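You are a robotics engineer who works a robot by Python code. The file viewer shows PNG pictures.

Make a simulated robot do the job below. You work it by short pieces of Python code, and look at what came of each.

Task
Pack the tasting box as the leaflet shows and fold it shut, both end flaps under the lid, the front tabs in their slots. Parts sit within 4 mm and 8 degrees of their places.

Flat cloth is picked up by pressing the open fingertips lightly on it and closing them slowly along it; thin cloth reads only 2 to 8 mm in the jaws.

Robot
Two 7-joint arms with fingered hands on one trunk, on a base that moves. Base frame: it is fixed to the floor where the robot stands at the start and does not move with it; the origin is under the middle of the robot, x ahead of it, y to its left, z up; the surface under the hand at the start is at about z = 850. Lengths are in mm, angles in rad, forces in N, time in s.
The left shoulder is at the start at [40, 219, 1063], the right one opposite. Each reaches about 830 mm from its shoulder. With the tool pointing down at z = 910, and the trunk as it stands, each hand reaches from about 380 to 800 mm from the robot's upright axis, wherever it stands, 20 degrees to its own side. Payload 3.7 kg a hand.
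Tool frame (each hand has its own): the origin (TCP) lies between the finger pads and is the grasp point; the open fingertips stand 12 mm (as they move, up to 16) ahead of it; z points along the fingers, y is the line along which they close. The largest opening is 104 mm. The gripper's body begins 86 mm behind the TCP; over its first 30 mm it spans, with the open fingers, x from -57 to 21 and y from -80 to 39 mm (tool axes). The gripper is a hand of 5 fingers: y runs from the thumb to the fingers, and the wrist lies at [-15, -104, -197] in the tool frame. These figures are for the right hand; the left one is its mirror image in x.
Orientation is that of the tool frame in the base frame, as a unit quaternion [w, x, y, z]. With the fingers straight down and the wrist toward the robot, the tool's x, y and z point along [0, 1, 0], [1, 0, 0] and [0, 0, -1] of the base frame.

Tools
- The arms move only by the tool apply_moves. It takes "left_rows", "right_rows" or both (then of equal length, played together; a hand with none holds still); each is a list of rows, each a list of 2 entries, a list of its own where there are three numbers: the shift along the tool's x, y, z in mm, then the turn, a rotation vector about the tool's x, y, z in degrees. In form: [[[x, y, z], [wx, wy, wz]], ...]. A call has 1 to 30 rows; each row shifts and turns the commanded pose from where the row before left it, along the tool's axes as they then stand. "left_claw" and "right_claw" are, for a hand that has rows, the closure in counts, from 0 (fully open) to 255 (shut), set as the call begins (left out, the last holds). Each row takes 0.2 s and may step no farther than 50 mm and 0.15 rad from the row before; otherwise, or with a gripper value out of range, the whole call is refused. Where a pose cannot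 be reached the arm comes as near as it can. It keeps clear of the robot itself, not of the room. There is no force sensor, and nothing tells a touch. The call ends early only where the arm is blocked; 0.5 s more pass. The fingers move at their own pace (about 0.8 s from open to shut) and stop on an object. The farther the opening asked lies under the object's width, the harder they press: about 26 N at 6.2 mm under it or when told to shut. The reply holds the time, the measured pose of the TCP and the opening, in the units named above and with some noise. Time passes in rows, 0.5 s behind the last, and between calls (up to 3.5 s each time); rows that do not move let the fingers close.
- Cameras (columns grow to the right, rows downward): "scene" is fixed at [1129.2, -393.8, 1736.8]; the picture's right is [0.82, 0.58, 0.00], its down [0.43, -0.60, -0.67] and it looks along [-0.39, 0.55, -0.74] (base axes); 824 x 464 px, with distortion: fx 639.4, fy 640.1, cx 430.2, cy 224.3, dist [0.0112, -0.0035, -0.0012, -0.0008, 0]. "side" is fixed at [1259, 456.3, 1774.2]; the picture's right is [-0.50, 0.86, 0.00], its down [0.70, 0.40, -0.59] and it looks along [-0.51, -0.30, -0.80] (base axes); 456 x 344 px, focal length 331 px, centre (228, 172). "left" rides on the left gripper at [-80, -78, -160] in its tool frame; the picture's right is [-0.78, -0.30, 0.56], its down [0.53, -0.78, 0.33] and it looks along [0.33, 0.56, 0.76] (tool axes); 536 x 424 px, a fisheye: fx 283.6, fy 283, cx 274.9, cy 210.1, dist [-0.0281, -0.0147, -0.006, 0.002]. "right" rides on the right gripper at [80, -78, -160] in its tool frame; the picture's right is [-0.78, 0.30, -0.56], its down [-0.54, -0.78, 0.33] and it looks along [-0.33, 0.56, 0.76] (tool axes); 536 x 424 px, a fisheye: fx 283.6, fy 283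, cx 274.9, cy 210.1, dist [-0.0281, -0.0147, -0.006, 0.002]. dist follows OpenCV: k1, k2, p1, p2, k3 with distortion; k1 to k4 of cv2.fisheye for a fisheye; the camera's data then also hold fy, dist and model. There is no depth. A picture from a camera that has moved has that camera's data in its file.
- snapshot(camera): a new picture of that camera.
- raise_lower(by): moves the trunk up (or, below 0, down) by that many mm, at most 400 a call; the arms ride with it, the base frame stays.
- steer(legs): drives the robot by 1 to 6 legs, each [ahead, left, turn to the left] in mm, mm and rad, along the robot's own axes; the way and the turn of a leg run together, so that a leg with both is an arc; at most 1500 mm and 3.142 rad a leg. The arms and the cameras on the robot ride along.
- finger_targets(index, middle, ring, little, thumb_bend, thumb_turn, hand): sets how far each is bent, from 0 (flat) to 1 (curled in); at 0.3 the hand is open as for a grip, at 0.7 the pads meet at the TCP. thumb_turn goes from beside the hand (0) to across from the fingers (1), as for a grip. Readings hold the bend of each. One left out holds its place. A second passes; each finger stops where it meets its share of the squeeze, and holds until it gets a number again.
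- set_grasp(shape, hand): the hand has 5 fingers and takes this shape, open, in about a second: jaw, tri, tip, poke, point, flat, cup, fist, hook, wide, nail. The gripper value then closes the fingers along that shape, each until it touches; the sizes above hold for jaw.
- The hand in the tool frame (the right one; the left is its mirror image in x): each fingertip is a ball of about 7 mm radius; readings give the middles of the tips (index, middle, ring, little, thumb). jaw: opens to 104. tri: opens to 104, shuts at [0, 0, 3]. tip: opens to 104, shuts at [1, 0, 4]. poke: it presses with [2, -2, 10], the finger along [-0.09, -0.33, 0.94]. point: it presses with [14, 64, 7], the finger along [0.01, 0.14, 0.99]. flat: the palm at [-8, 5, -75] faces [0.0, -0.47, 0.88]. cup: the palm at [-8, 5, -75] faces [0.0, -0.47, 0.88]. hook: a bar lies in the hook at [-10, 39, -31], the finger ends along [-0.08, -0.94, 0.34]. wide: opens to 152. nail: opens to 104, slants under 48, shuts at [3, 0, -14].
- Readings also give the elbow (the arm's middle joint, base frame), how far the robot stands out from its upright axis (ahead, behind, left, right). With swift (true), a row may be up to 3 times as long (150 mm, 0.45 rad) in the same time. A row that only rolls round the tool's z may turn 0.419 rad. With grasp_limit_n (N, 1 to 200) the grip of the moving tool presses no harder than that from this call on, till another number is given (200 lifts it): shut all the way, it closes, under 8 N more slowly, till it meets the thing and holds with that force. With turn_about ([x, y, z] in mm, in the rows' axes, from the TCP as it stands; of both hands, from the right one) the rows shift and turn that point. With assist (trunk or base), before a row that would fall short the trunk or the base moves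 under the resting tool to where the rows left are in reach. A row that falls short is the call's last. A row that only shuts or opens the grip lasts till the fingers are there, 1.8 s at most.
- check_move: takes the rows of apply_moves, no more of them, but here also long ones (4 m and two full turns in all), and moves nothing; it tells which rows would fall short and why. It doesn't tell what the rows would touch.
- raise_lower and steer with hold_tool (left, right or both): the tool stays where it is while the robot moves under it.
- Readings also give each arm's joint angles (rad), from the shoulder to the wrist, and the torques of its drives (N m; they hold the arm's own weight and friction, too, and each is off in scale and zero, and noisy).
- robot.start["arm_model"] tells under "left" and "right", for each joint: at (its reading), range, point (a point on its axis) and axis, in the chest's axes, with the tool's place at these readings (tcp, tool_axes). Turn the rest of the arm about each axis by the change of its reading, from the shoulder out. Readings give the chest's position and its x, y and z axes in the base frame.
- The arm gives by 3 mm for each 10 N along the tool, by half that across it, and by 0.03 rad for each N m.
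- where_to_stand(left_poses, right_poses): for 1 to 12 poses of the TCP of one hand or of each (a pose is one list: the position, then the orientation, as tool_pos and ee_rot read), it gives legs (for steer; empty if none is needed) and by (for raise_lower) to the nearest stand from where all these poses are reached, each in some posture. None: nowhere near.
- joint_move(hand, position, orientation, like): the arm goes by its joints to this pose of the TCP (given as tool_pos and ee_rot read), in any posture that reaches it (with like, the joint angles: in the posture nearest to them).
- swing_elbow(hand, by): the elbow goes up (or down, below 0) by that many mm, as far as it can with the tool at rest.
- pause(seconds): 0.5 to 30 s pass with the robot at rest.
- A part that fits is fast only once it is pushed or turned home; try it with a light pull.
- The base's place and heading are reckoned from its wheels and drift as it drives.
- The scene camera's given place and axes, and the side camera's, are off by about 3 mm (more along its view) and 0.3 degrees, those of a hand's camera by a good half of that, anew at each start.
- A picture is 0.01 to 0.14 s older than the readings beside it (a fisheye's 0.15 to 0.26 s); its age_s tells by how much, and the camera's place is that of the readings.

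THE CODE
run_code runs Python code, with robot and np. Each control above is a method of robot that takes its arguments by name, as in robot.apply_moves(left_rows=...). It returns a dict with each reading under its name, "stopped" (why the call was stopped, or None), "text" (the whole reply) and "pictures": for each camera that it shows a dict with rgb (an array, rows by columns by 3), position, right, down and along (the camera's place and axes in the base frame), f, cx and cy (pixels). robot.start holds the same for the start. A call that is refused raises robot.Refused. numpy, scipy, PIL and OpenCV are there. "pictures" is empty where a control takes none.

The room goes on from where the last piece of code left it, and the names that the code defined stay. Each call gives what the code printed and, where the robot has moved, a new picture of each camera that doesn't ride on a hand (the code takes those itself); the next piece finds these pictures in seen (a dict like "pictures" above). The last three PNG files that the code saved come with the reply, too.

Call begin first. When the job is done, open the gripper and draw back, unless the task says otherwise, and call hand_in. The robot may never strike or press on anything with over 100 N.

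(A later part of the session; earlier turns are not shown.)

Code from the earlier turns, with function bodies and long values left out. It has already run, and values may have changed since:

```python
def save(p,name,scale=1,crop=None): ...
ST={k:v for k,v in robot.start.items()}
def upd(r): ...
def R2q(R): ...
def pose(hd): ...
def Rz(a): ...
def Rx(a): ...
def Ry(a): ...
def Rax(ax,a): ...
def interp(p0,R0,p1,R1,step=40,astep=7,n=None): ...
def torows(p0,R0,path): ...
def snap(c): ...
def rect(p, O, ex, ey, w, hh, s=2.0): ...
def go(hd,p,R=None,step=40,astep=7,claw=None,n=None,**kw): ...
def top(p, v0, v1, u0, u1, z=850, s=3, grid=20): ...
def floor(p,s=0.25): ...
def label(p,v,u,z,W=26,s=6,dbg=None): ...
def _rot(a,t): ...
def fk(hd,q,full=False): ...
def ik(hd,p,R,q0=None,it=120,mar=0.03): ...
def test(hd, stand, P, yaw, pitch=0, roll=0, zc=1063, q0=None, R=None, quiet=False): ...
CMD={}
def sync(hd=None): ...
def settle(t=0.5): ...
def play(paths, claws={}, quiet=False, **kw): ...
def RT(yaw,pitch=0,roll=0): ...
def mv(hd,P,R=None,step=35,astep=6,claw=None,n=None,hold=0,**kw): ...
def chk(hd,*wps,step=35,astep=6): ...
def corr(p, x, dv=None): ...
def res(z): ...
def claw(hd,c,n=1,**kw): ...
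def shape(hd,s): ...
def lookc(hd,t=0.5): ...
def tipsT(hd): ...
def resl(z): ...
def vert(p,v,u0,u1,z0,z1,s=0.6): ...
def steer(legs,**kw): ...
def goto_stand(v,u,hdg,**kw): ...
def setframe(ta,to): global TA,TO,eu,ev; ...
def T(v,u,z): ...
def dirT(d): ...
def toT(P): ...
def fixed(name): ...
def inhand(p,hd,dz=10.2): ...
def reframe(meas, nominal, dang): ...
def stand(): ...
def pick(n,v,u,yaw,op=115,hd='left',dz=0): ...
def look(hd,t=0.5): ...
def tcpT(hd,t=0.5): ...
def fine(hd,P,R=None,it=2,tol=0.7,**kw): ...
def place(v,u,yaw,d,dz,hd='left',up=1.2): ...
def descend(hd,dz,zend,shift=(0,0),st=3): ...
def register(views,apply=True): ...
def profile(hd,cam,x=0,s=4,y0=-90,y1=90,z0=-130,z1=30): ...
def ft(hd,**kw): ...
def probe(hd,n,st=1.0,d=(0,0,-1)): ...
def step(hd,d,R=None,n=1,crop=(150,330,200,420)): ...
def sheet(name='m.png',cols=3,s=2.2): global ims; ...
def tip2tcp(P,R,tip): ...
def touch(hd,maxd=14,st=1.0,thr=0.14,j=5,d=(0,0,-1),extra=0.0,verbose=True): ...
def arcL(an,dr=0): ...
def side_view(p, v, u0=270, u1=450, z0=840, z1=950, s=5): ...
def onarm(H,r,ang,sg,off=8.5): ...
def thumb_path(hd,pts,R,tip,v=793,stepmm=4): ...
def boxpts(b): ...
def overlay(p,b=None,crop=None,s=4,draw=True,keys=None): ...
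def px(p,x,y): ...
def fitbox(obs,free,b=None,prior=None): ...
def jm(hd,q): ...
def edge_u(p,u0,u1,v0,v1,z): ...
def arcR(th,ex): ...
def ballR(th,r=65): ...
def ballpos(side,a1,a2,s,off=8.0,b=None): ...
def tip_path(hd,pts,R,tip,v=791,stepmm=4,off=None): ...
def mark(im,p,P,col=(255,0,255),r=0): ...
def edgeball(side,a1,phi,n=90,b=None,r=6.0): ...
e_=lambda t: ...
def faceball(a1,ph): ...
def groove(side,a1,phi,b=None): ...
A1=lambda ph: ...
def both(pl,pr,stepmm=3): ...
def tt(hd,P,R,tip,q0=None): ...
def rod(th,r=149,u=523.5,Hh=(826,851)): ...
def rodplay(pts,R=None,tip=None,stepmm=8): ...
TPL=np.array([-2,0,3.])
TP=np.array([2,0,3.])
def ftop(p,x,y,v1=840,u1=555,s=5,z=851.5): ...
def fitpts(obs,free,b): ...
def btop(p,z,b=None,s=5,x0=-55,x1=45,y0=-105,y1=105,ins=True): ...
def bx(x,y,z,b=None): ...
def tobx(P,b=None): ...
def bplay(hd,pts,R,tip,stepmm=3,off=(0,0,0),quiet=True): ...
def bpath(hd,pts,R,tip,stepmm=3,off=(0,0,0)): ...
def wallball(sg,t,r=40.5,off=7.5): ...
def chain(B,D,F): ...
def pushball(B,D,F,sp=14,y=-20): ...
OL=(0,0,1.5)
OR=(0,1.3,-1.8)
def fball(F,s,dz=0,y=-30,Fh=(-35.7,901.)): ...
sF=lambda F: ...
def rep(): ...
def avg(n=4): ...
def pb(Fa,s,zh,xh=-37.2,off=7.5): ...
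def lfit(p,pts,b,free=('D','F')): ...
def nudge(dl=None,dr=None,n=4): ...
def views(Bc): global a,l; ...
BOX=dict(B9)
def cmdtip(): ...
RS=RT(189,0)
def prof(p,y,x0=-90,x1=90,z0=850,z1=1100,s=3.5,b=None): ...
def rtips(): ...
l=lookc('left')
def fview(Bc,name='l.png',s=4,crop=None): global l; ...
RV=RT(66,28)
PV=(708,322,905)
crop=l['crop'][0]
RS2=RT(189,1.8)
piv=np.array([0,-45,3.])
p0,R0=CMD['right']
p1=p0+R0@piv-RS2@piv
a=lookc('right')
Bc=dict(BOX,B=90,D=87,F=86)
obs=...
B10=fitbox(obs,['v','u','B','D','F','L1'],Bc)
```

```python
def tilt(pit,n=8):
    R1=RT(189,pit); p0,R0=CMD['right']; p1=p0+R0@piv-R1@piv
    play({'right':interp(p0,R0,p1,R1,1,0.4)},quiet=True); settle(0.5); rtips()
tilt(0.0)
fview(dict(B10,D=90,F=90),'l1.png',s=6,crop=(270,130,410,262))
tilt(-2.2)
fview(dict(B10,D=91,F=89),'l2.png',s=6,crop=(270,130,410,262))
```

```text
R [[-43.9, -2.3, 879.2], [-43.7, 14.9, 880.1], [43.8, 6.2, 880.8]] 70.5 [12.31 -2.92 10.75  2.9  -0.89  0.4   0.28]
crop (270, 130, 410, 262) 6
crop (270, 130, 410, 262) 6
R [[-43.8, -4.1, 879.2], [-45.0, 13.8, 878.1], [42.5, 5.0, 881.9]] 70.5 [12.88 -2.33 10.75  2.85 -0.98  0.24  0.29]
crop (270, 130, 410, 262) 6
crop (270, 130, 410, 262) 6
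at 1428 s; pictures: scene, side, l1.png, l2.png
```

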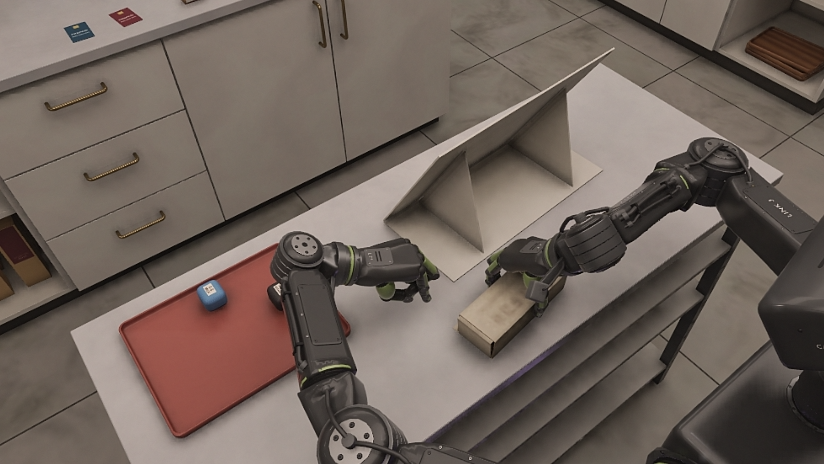

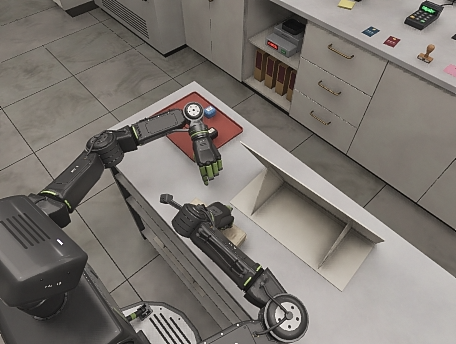

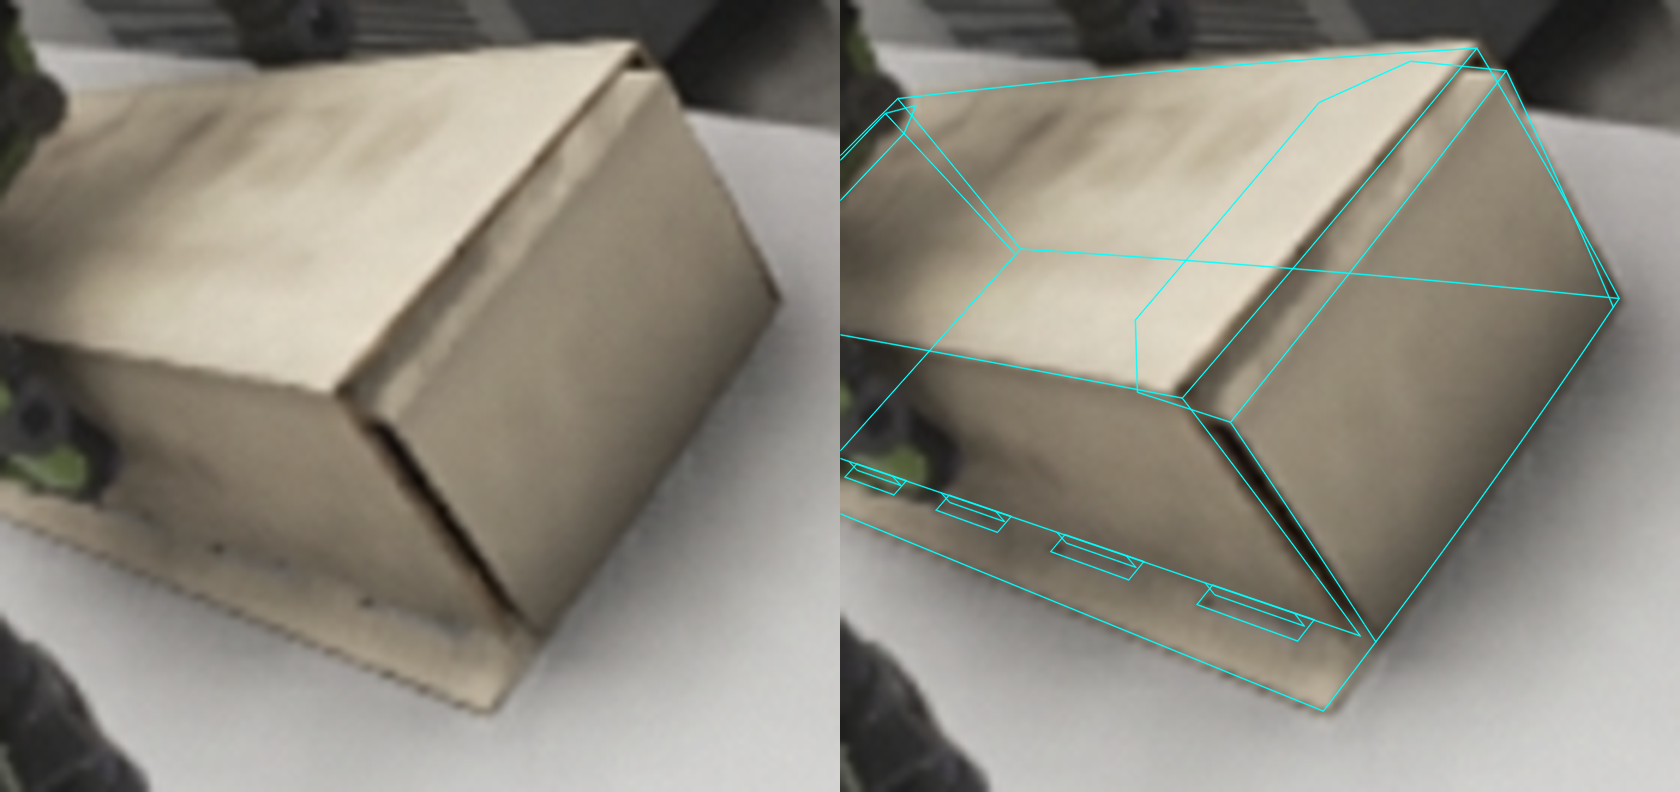

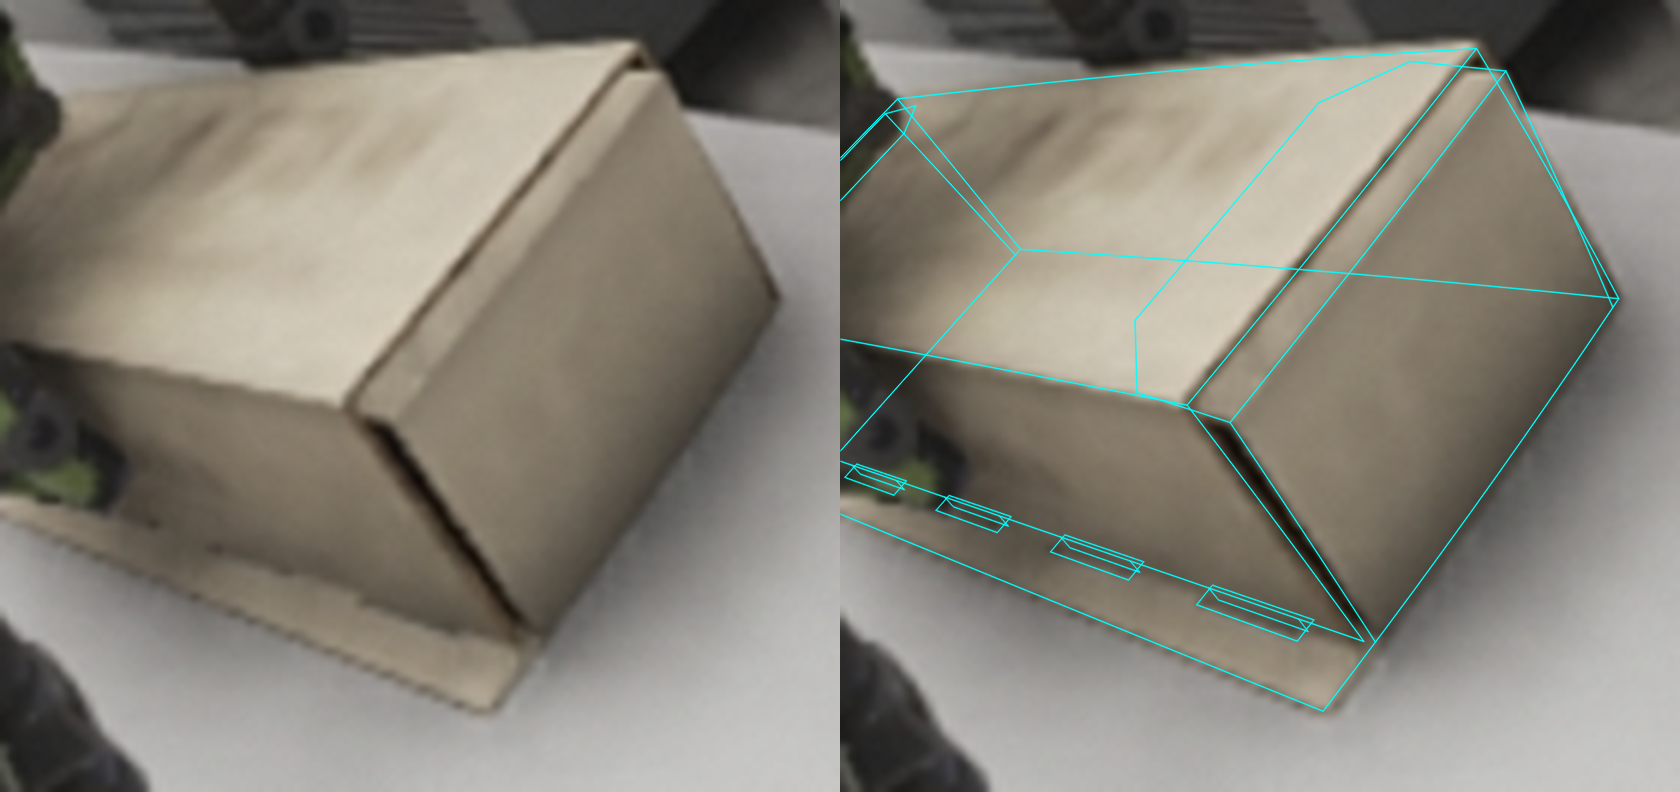

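```python
tilt(-3.6); mv('right',tuple(toT(CMD['right'][0])+[0,0,-1.0]),n=2); settle(20)
Bc=dict(B10,D=91.2,F=88.5)
fview(Bc,'l0.png',s=6,crop=(270,130,410,262))
claw('right',70,4); settle(1); rtips()
fview(Bc,'l1.png',s=6,crop=(270,130,410,262))
claw('right',55,4); settle(2); rtips()
fview(Bc,'l2.png',s=6,crop=(270,130,410,262))
```

```text
R [[-44.3, -4.4, 875.9], [-45.5, 13.5, 874.8], [41.8, 4.6, 880.9]] 70.4 [12.09 -2.46 10.78  3.05 -0.84  0.27  0.27]
right T [788. 448. 881.] err [-0.9 -3.8 -0.7] aerr [ 0.1 -0.2 -0. ] w 70.8
crop (270, 130, 410, 262) 6
crop (270, 130, 410, 262) 6
R [[-44.3, -5.0, 874.2], [-42.5, 13.0, 874.4], [47.3, 5.3, 881.0]] 73.6 [12.43 -2.45 10.78  3.1  -0.82  0.29  0.3 ]
crop (270, 130, 410, 262) 6
crop (270, 130, 410, 262) 6
R [[-46.0, -5.1, 874.3], [-46.3, 13.2, 873.3], [49.6, 5.6, 881.5]] 79.3 [12.57 -2.63 10.84  2.68 -0.92  0.33  0.31]
crop (270, 130, 410, 262) 6
crop (270, 130, 410, 262) 6
at 1457 s; pictures: scene, side, l0.png, l1.png, l2.png
```

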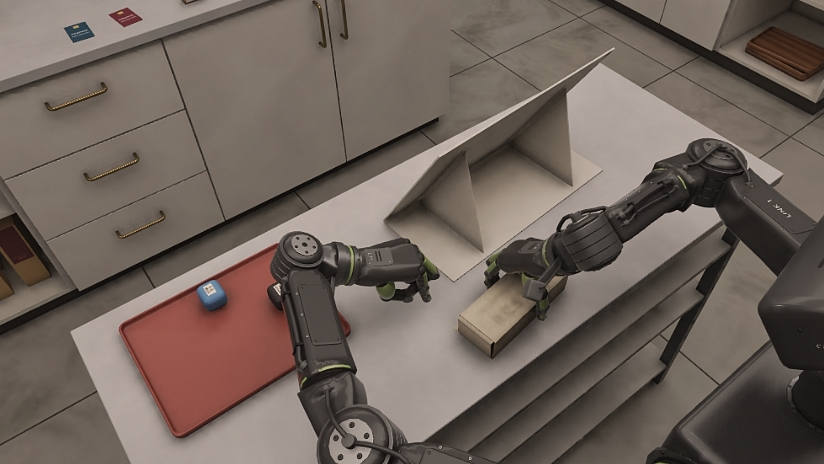

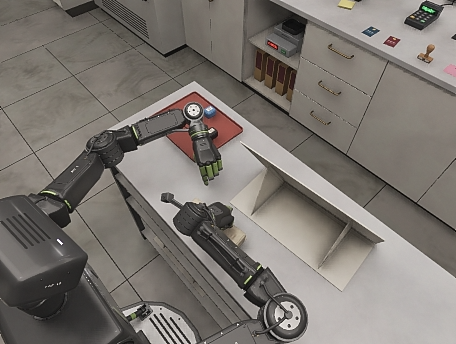

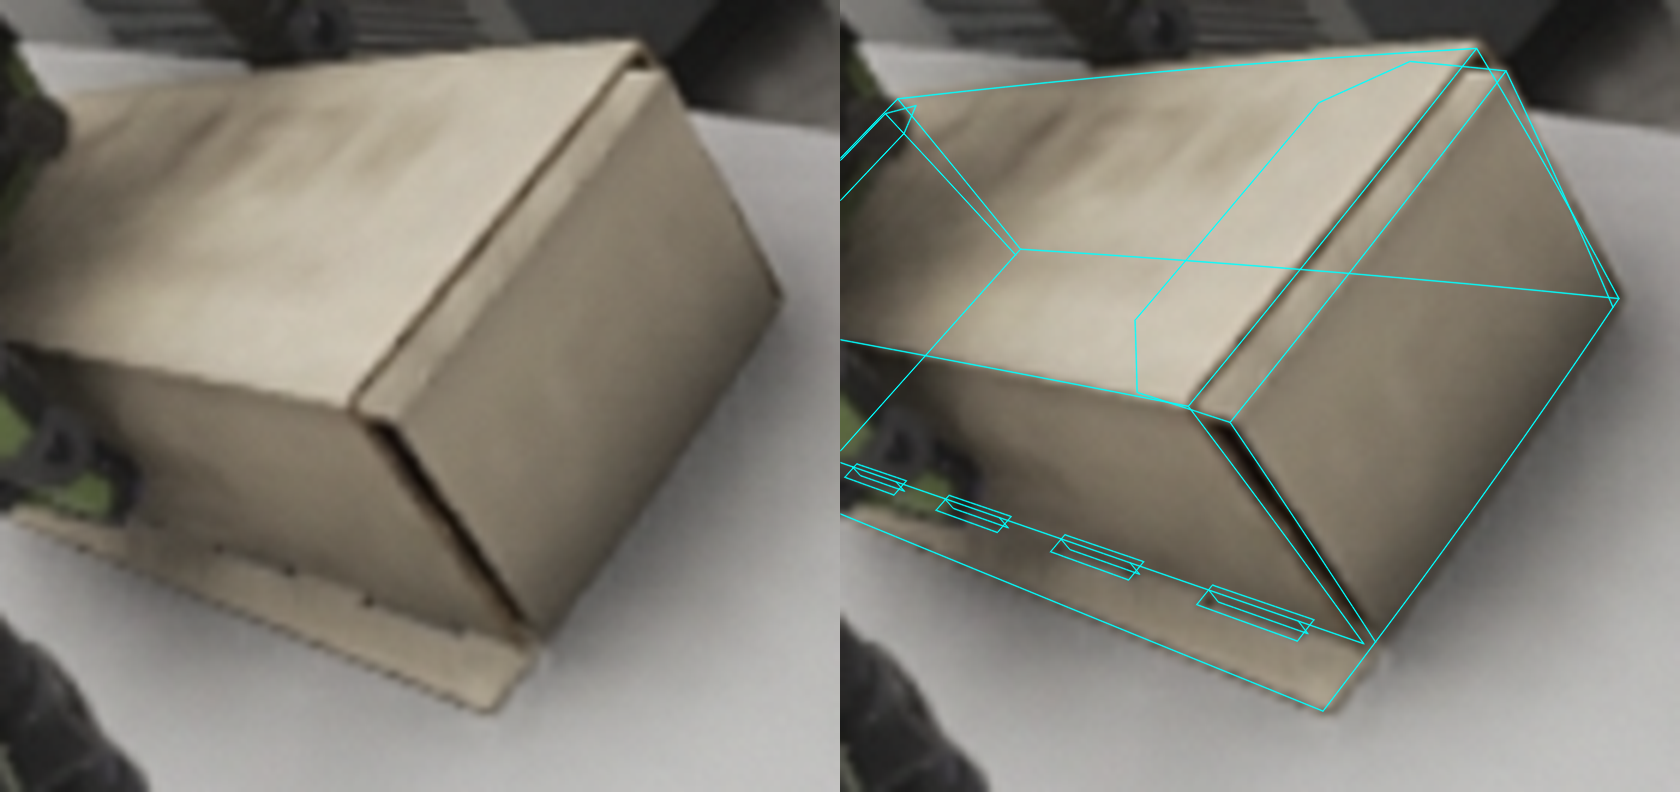

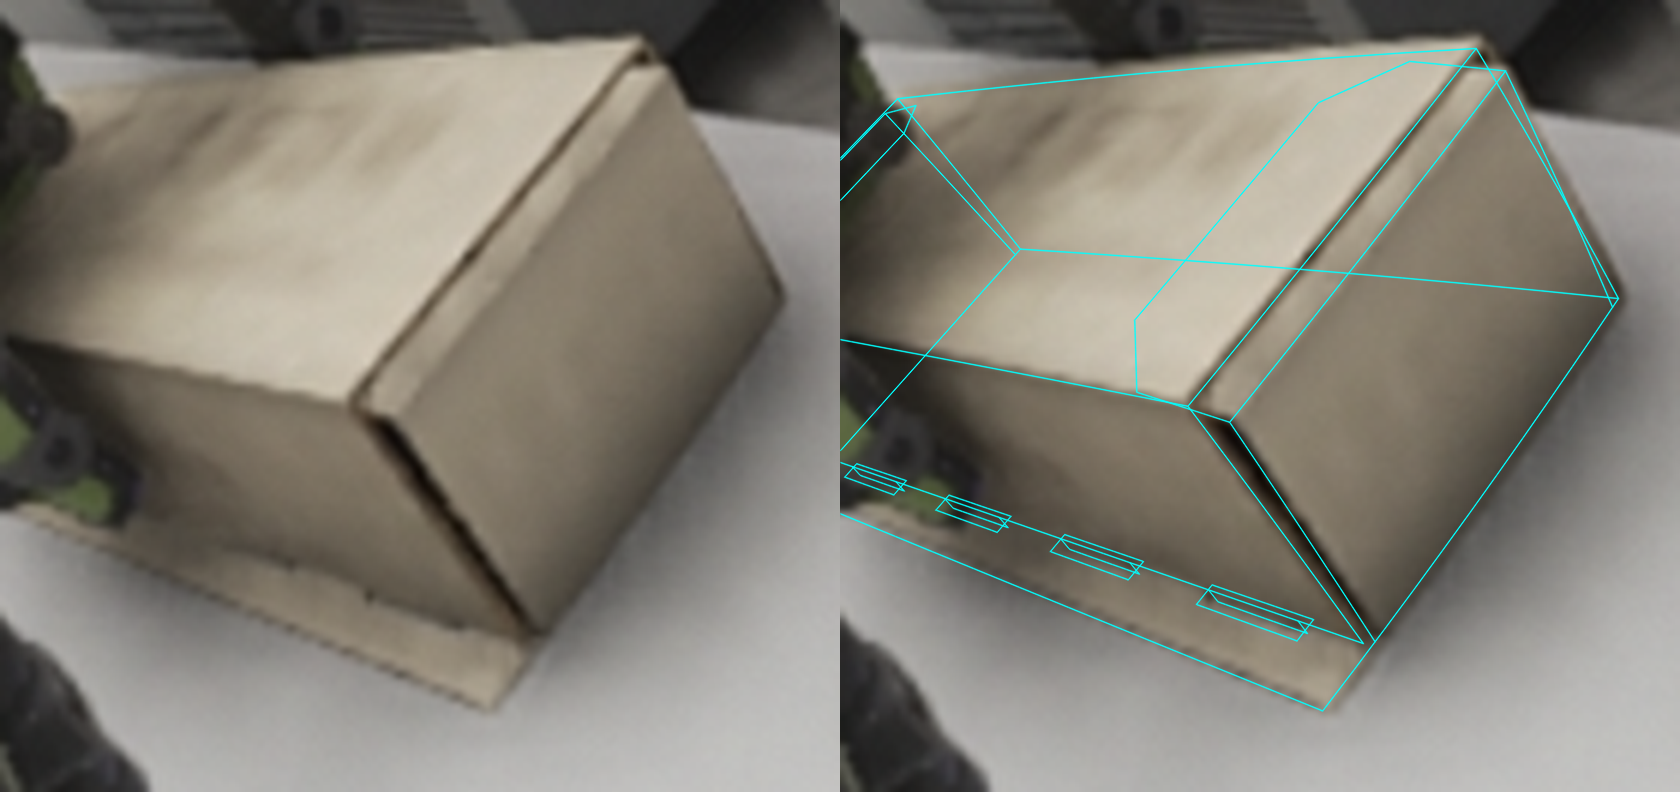

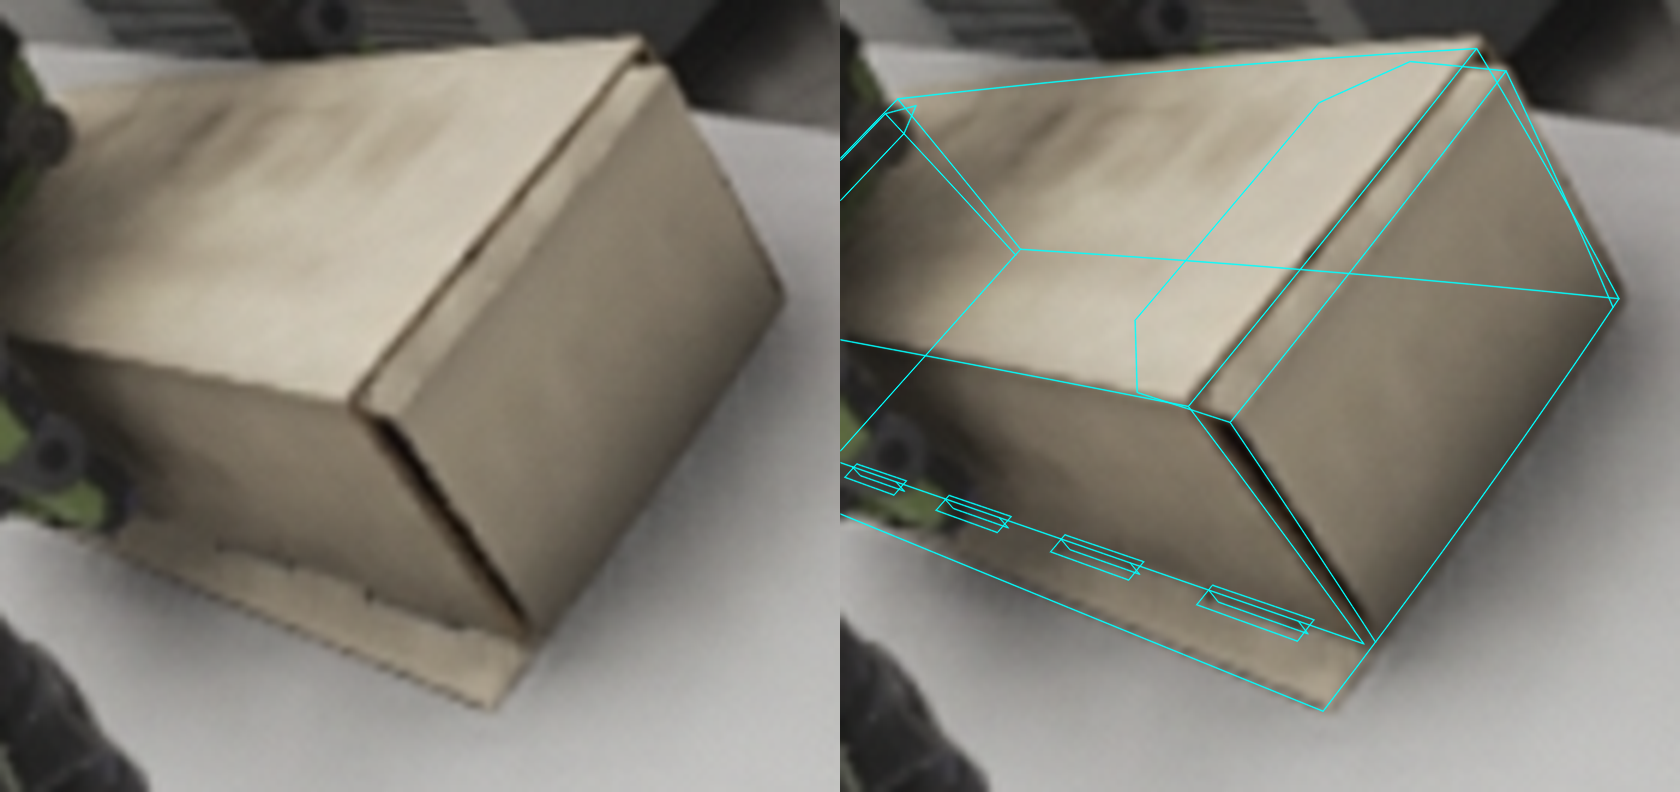

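```python
claw('right',20,3); 
mv('right',tuple(bx(1.5,8,945)),RS,step=8); settle(0.5)
fview(Bc,'l0.png',s=4,crop=(225,120,415,262)); l0=l
settle(30)
fview(Bc,'l1.png',s=4,crop=(225,120,415,262))
a=lookc('right'); save(overlay(a,Bc,None,3.5),'a.png')
```

```text
right T [789.2 447.4 943.6] err [ 0.3 -4.3 -1.4] aerr [-0.  -0.2  0.1] w 95.6
crop (225, 120, 415, 262) 4
crop (225, 120, 415, 262) 4
crop (225, 120, 415, 262) 4
crop (225, 120, 415, 262) 4
crop (85, 152, 343, 364) 3.5
at 1492 s; pictures: scene, side, l0.png, l1.png, a.png
```

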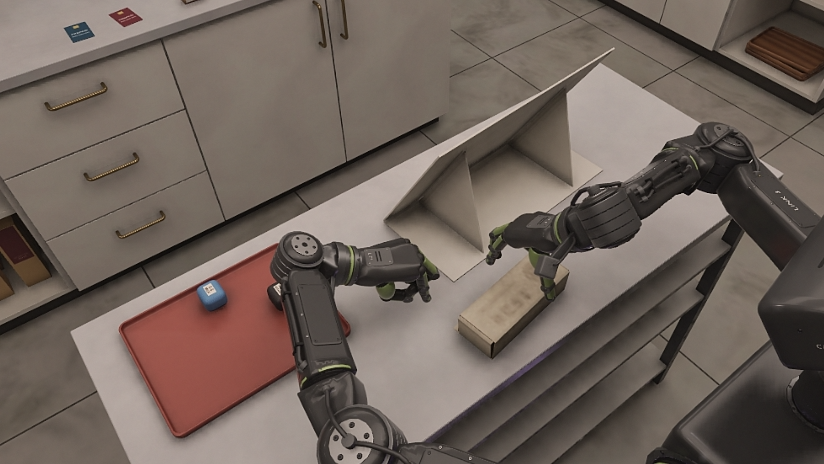

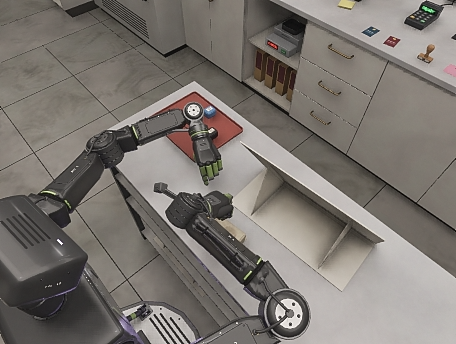

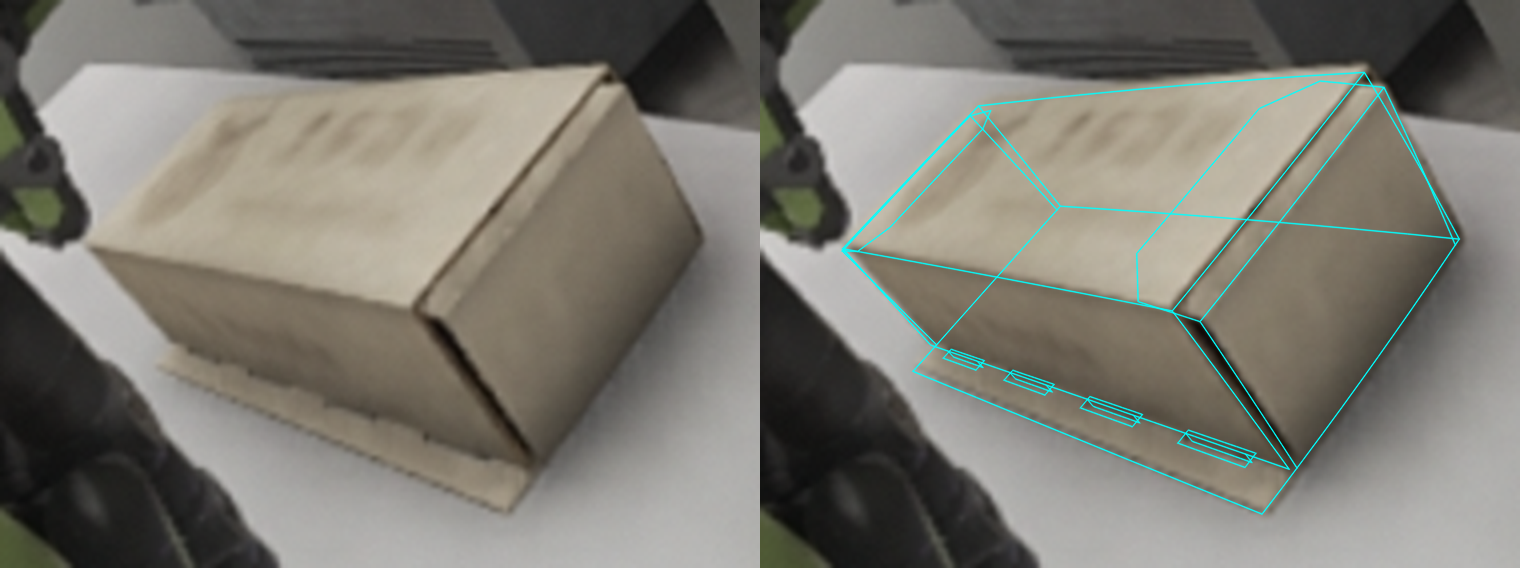

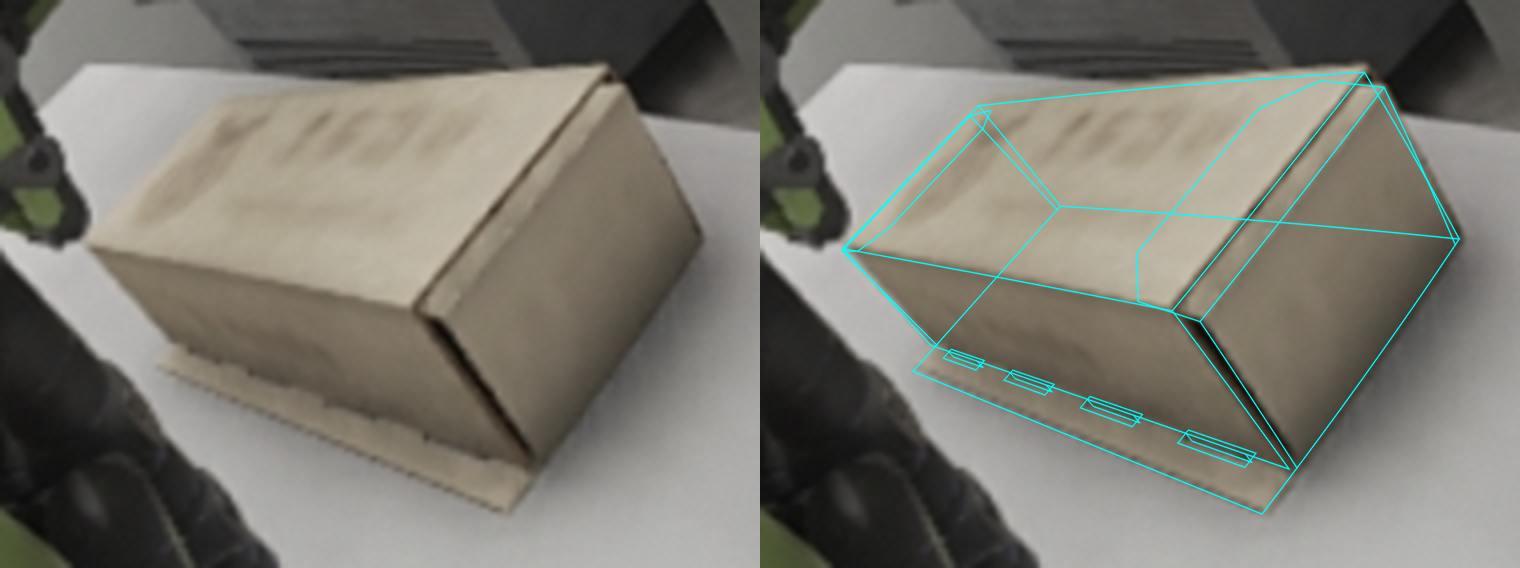

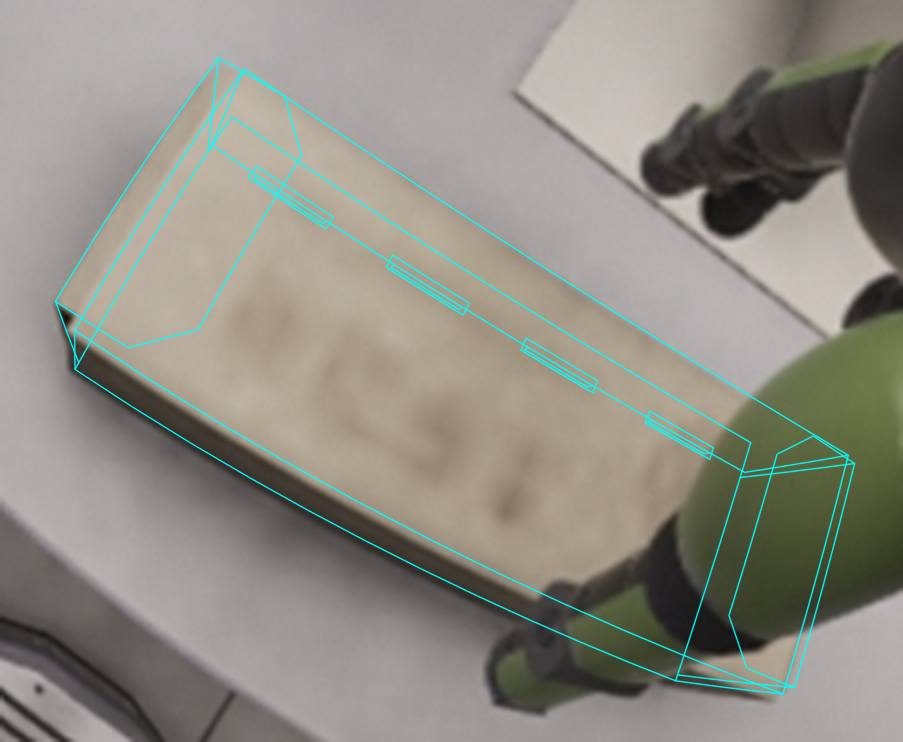

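```python
BOX=dict(B10,D=91,F=88.5,v=788.2)
RWL=RT(92,42); RWR=RT(268,42)
for t_ in(70,97):
    tt('left',tuple(bx(*wallball(-1,t_,31)).round()),RWL,TPL); tt('right',tuple(bx(*wallball(1,t_,31)).round()),RWR,TP)
mv('right',tuple(bx(0,40,985)),RS,step=12)
shape('right','poke'); claw('right',255,3,grasp_limit_n=200)
wp=[(tuple(bx(10,100,975)),RT(225,20)),(tuple(tip2tcp(bx(0,135,940),RWR,TP)),RWR)]
chk('right',*wp); chk('left',((750,305,925),RT(80,35)),(tuple(tip2tcp(bx(0,-130,915),RWL,TPL)),RWL))
```

```text
left (np.float64(806.0), np.float64(332.0), np.float64(878.0)) OK [ 0.68  0.99 -0.73  1.77  2.42 -1.03 -1.31] mg 0.44 wrist [796. 120. 957.] cam [890. 168. 947.]
right (np.float64(770.0), np.float64(556.0), np.float64(878.0)) OK [ 0.8   0.87 -0.82  1.66  2.36 -1.01 -1.27] mg 0.5 wrist [760. 768. 957.] cam [854. 720. 947.]
left (np.float64(804.0), np.float64(346.0), np.float64(883.0)) OK [ 0.71  0.97 -0.75  1.78  2.39 -1.   -1.27] mg 0.47 wrist [794. 134. 962.] cam [888. 182. 952.]
right (np.float64(773.0), np.float64(542.0), np.float64(883.0)) OK [ 0.82  0.85 -0.83  1.69  2.34 -0.98 -1.24] mg 0.53 wrist [763. 754. 962.] cam [857. 706. 952.]
right T [782.5 480.3 983.6] err [ 0.5 -3.2 -1.4] aerr [-0.  -0.2  0.1] w 95.6
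every row is in reach
every row is in reach
at 1496 s; pictures: scene, side
```

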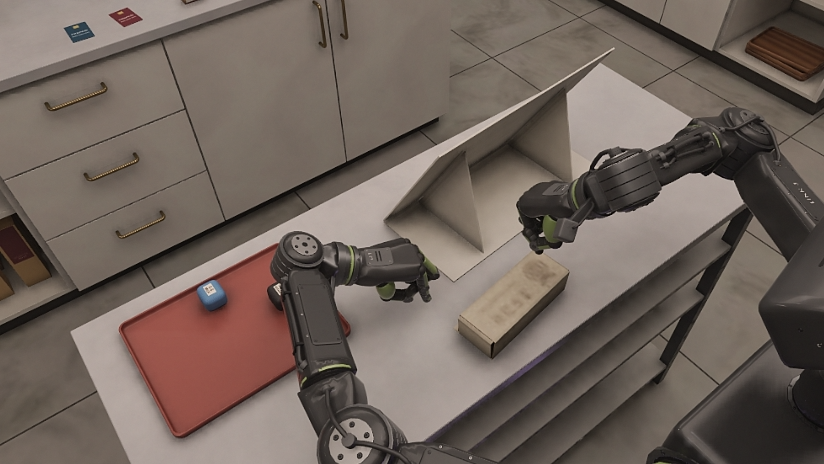

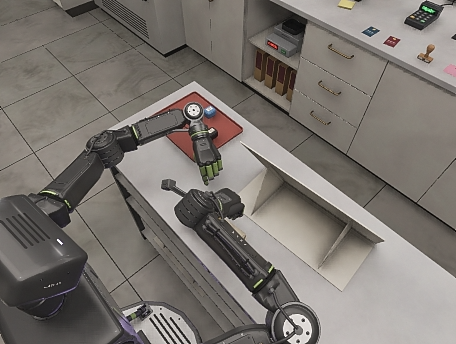

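```python
mv('right',*wp[0],step=15,astep=5); mv('right',*wp[1],step=15,astep=5)
mv('left',(750,305,925),RT(80,35),step=15,astep=4); mv('left',tuple(tip2tcp(bx(0,-130,915),RWL,TPL)),RWL,step=15,astep=4)
play({'left':bpath('left',[(0,-122,882)],RWL,TPL,6,OL),'right':bpath('right',[(0,130,900),(0,122,882)],RWR,TP,8,OR)},quiet=True); avg(3)
def wviews(Bc):
    global l,a
    l=lookc('left'); a=lookc('right')
    im=overlay(l,Bc,None,4); mark(im,l,tipsT('left')[0],r=7); im0=overlay(l,Bc,l['crop'][0],4,draw=False); save(np.hstack([im0,im]),'l.png')
    im=overlay(a,Bc,None,4); mark(im,a,tipsT('right')[0],r=7); im0=overlay(a,Bc,a['crop'][0],4,draw=False); save(np.hstack([im0,im]),'a.png')
wviews(BOX)
```

```text
right T [781.5 544.2 974.6] err [-0.9 -0.2 -0.4] aerr [ 0.  -0.  -0.1] w 0.1
right T [764.  574.6 942. ] err [-1.2 -4.8 -0.2] aerr [-0.2  0.  -0. ] w 0.1
left T [751.2 306.4 924.7] err [ 1.2  1.4 -0.3] aerr [ 0.2  0.3 -0.1] w 0.0
left T [807.1 314.6 918.2] err [0.5 1.  1. ] aerr [-0.2  0.  -0.1] w 0.0
left [   1.  -124.   884.1] [ 9.09  6.13  6.76  1.36  0.92  0.16 -0.06]
right [  3.7 132.1 875. ] [11.13  2.49 11.01  5.59  1.21  0.43  0.26]
crop (222, 150, 361, 317) 4
crop (222, 150, 361, 317) 4
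crop (170, 121, 316, 302) 4
crop (170, 121, 316, 302) 4
at 1508 s; pictures: scene, side, l.png, a.png
```

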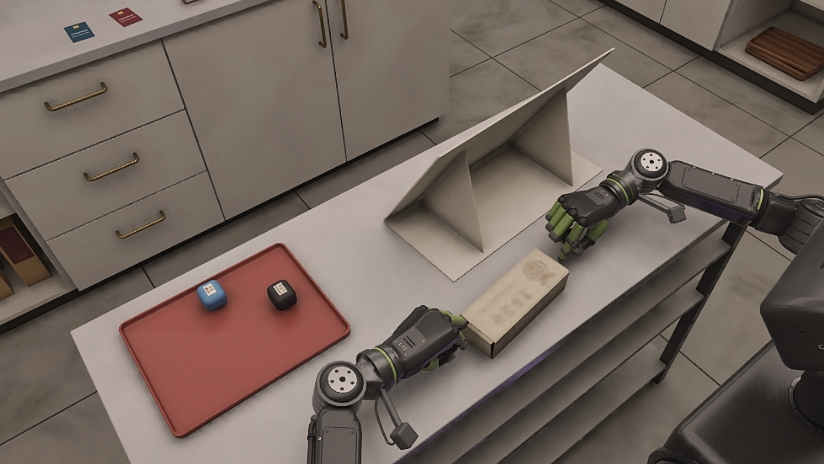

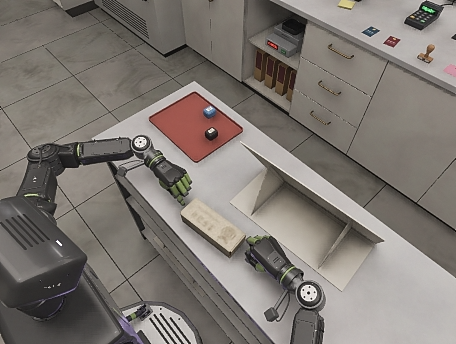

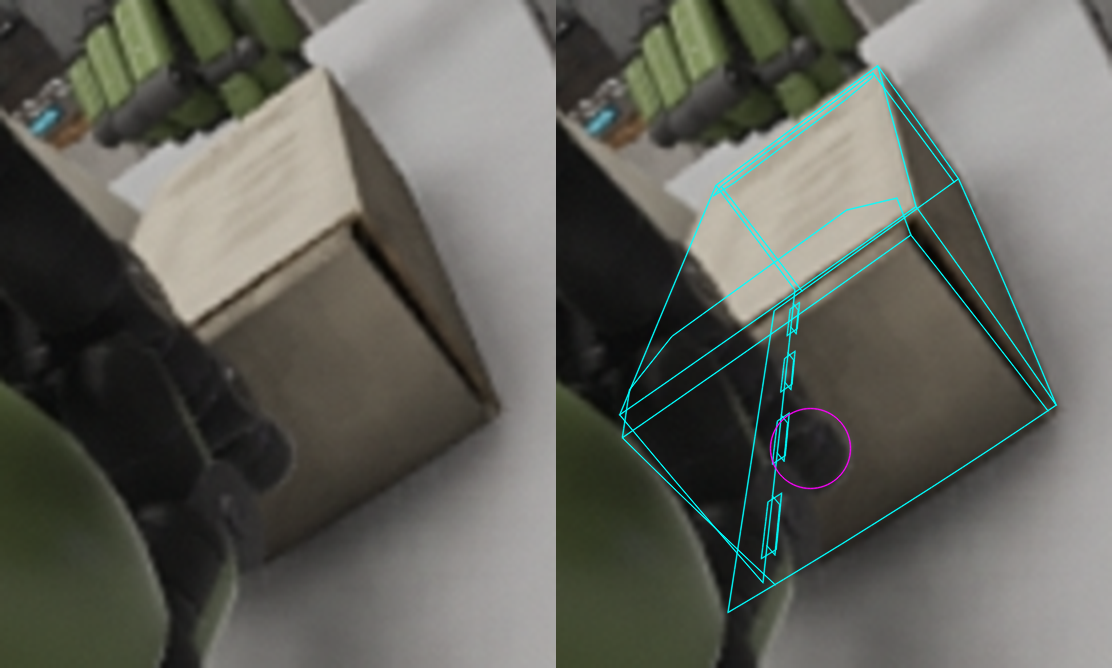

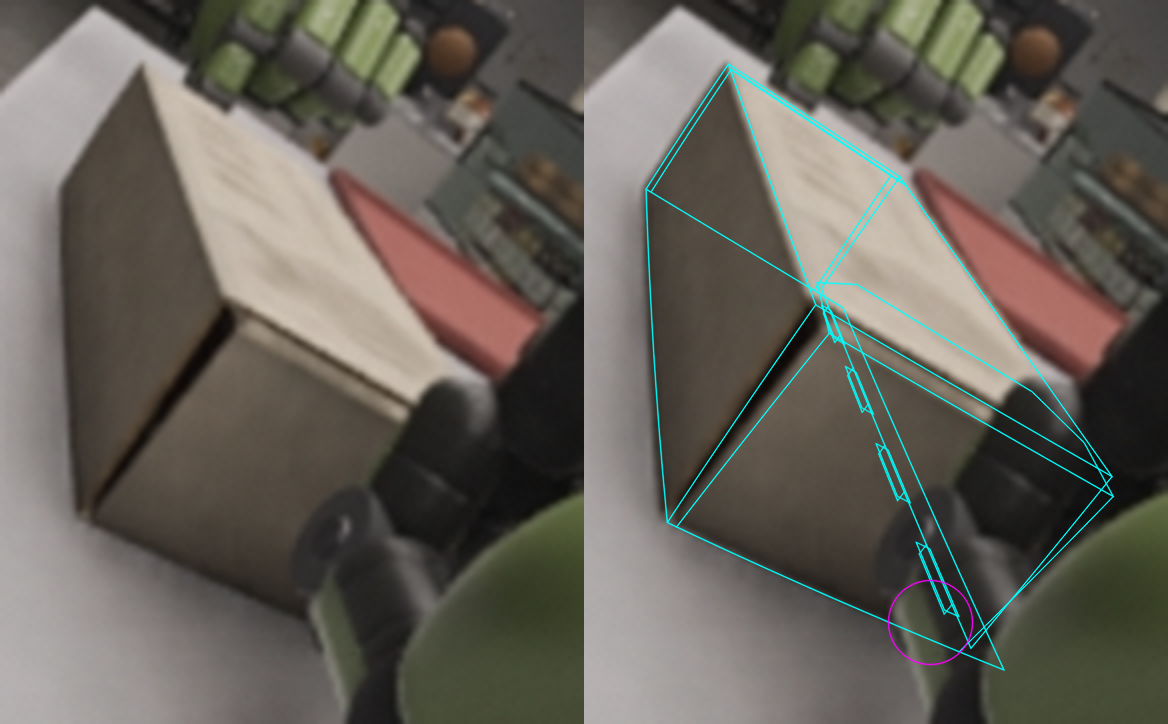

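```python
for i in range(3):
    settle(0.5)
    for hd in('left','right'): print(hd,ST[hd+'_shape'],ST[hd+'_bend'],ST[hd+'_fingertips'][0],tobx(toT(pose(hd)[0])).round(1))
```

```text
left poke [0.71, 0.93, 0.95, 0.96, 1.0, 1.0] [-3.5, -1.8, 2.4] [  -2.5 -123.8  887.1]
right poke [0.75, 0.93, 0.95, 0.96, 1.0, 0.86] [4.1, -10.9, -2.6] [ -2.2 123.2 880.4]
left poke [0.71, 0.93, 0.95, 0.96, 1.0, 1.0] [-3.5, -1.8, 2.4] [  -2.5 -123.8  887.1]
right poke [0.75, 0.93, 0.95, 0.96, 1.0, 0.86] [4.1, -10.9, -2.6] [ -2.2 123.2 880.4]
left poke [0.71, 0.93, 0.95, 0.96, 1.0, 1.0] [-3.5, -1.8, 2.4] [  -2.5 -123.8  887.1]
right poke [0.75, 0.93, 0.95, 0.96, 1.0, 0.86] [4.1, -10.9, -2.6] [ -2.2 123.2 880.3]
at 1510 s; pictures: scene, side
```

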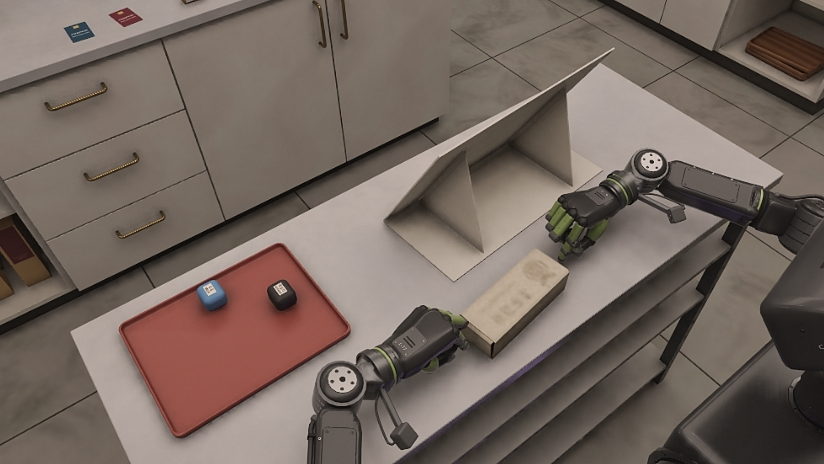

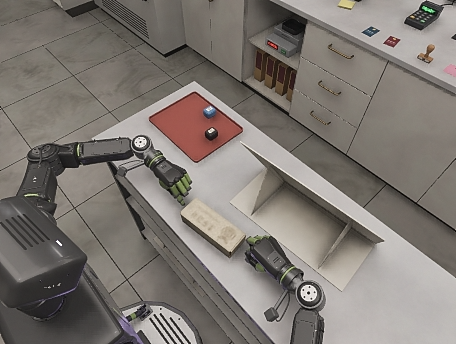

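```python
upd(robot.finger_targets(index=0.69,hand='right')); settle(0.5)
for hd in('left','right'): print(hd,ST[hd+'_shape'],ST[hd+'_bend'],ST[hd+'_fingertips'][0],tobx(tipsT(hd)[0]).round(1))
wviews(BOX)
```

```text
left poke [0.71, 0.93, 0.95, 0.96, 1.0, 1.0] [-3.5, -1.8, 2.4] [   1.  -123.9  884.1]
right fingers [0.77, 0.93, 0.95, 0.96, 1.0, 0.85] [4.4, -17.8, -6.3] [  5.5 139.4 873.1]
crop (222, 150, 361, 317) 4
crop (222, 150, 361, 317) 4
crop (170, 121, 316, 302) 4
crop (170, 121, 316, 302) 4
at 1513 s; pictures: scene, side, l.png, a.png
```

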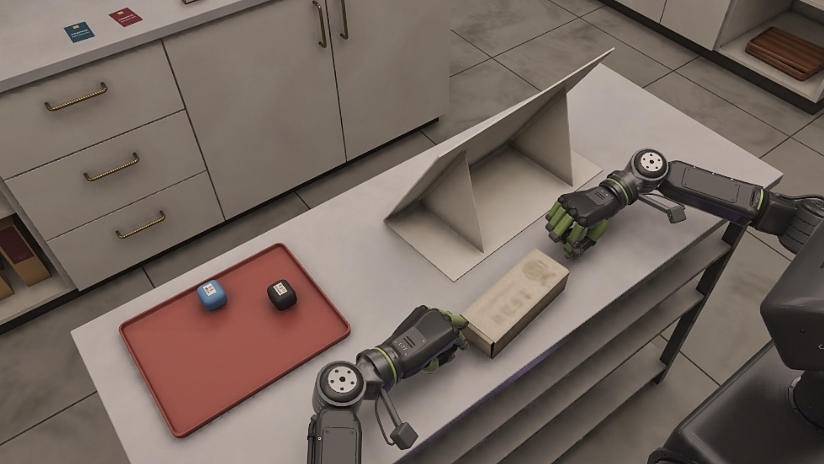

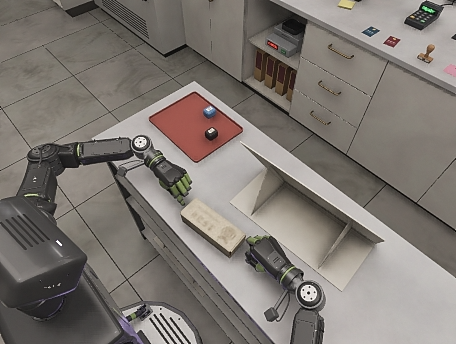

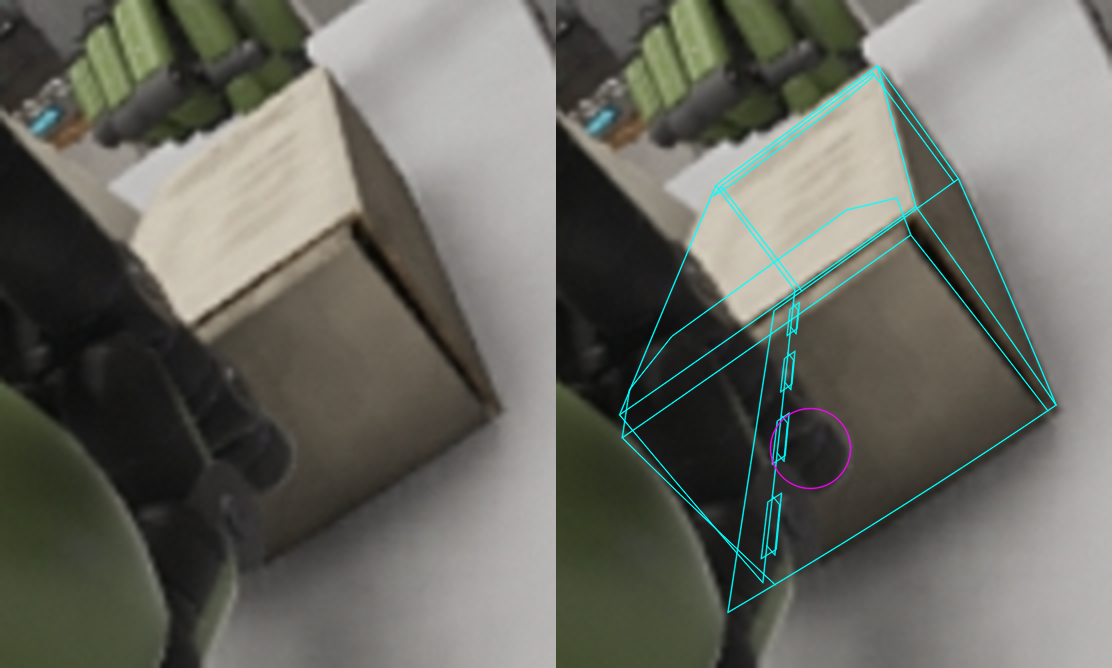

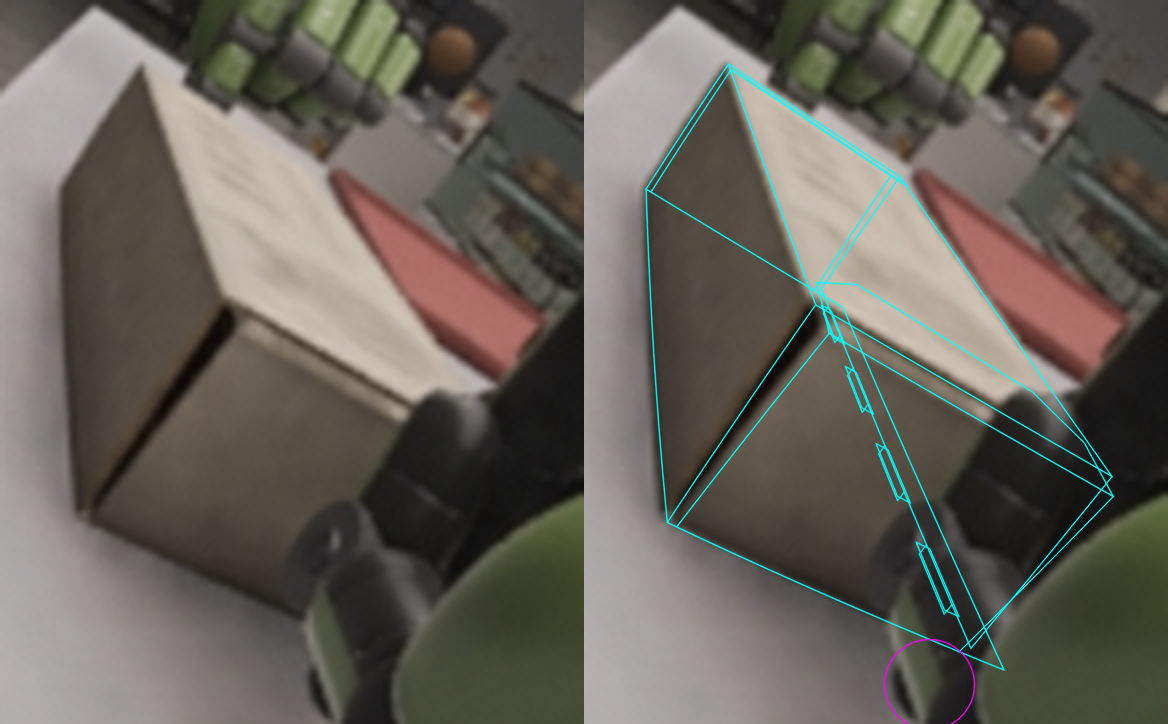

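```python
bplay('right',[(0,135,900),(10,190,975)],RWR,TP,10,OR)
upd(robot.finger_targets(thumb_bend=0.2,hand='right')); print(ST['right_bend'])
shape('right','jaw'); settle(0.5); print(ST['right_bend'])
shape('right','poke'); settle(0.5); print(ST['right_bend'],ST['right_fingertips'],ST['right_gripper_width'])
```

```text
[0.69, 0.93, 0.95, 0.96, 0.34, 0.98]
[0.31, 0.3, 0.3, 0.31, 0.33, 0.97]
[0.71, 0.93, 0.95, 0.96, 1.0, 0.98] [[3.1, -0.9, 2.2], [-8.7, -3.4, -46.7], [-24.9, -7.3, -54.8], [-37.2, -8.8, -62.5], [8.2, -2.2, -37.9]] 0.0
at 1521 s; pictures: scene, side
```

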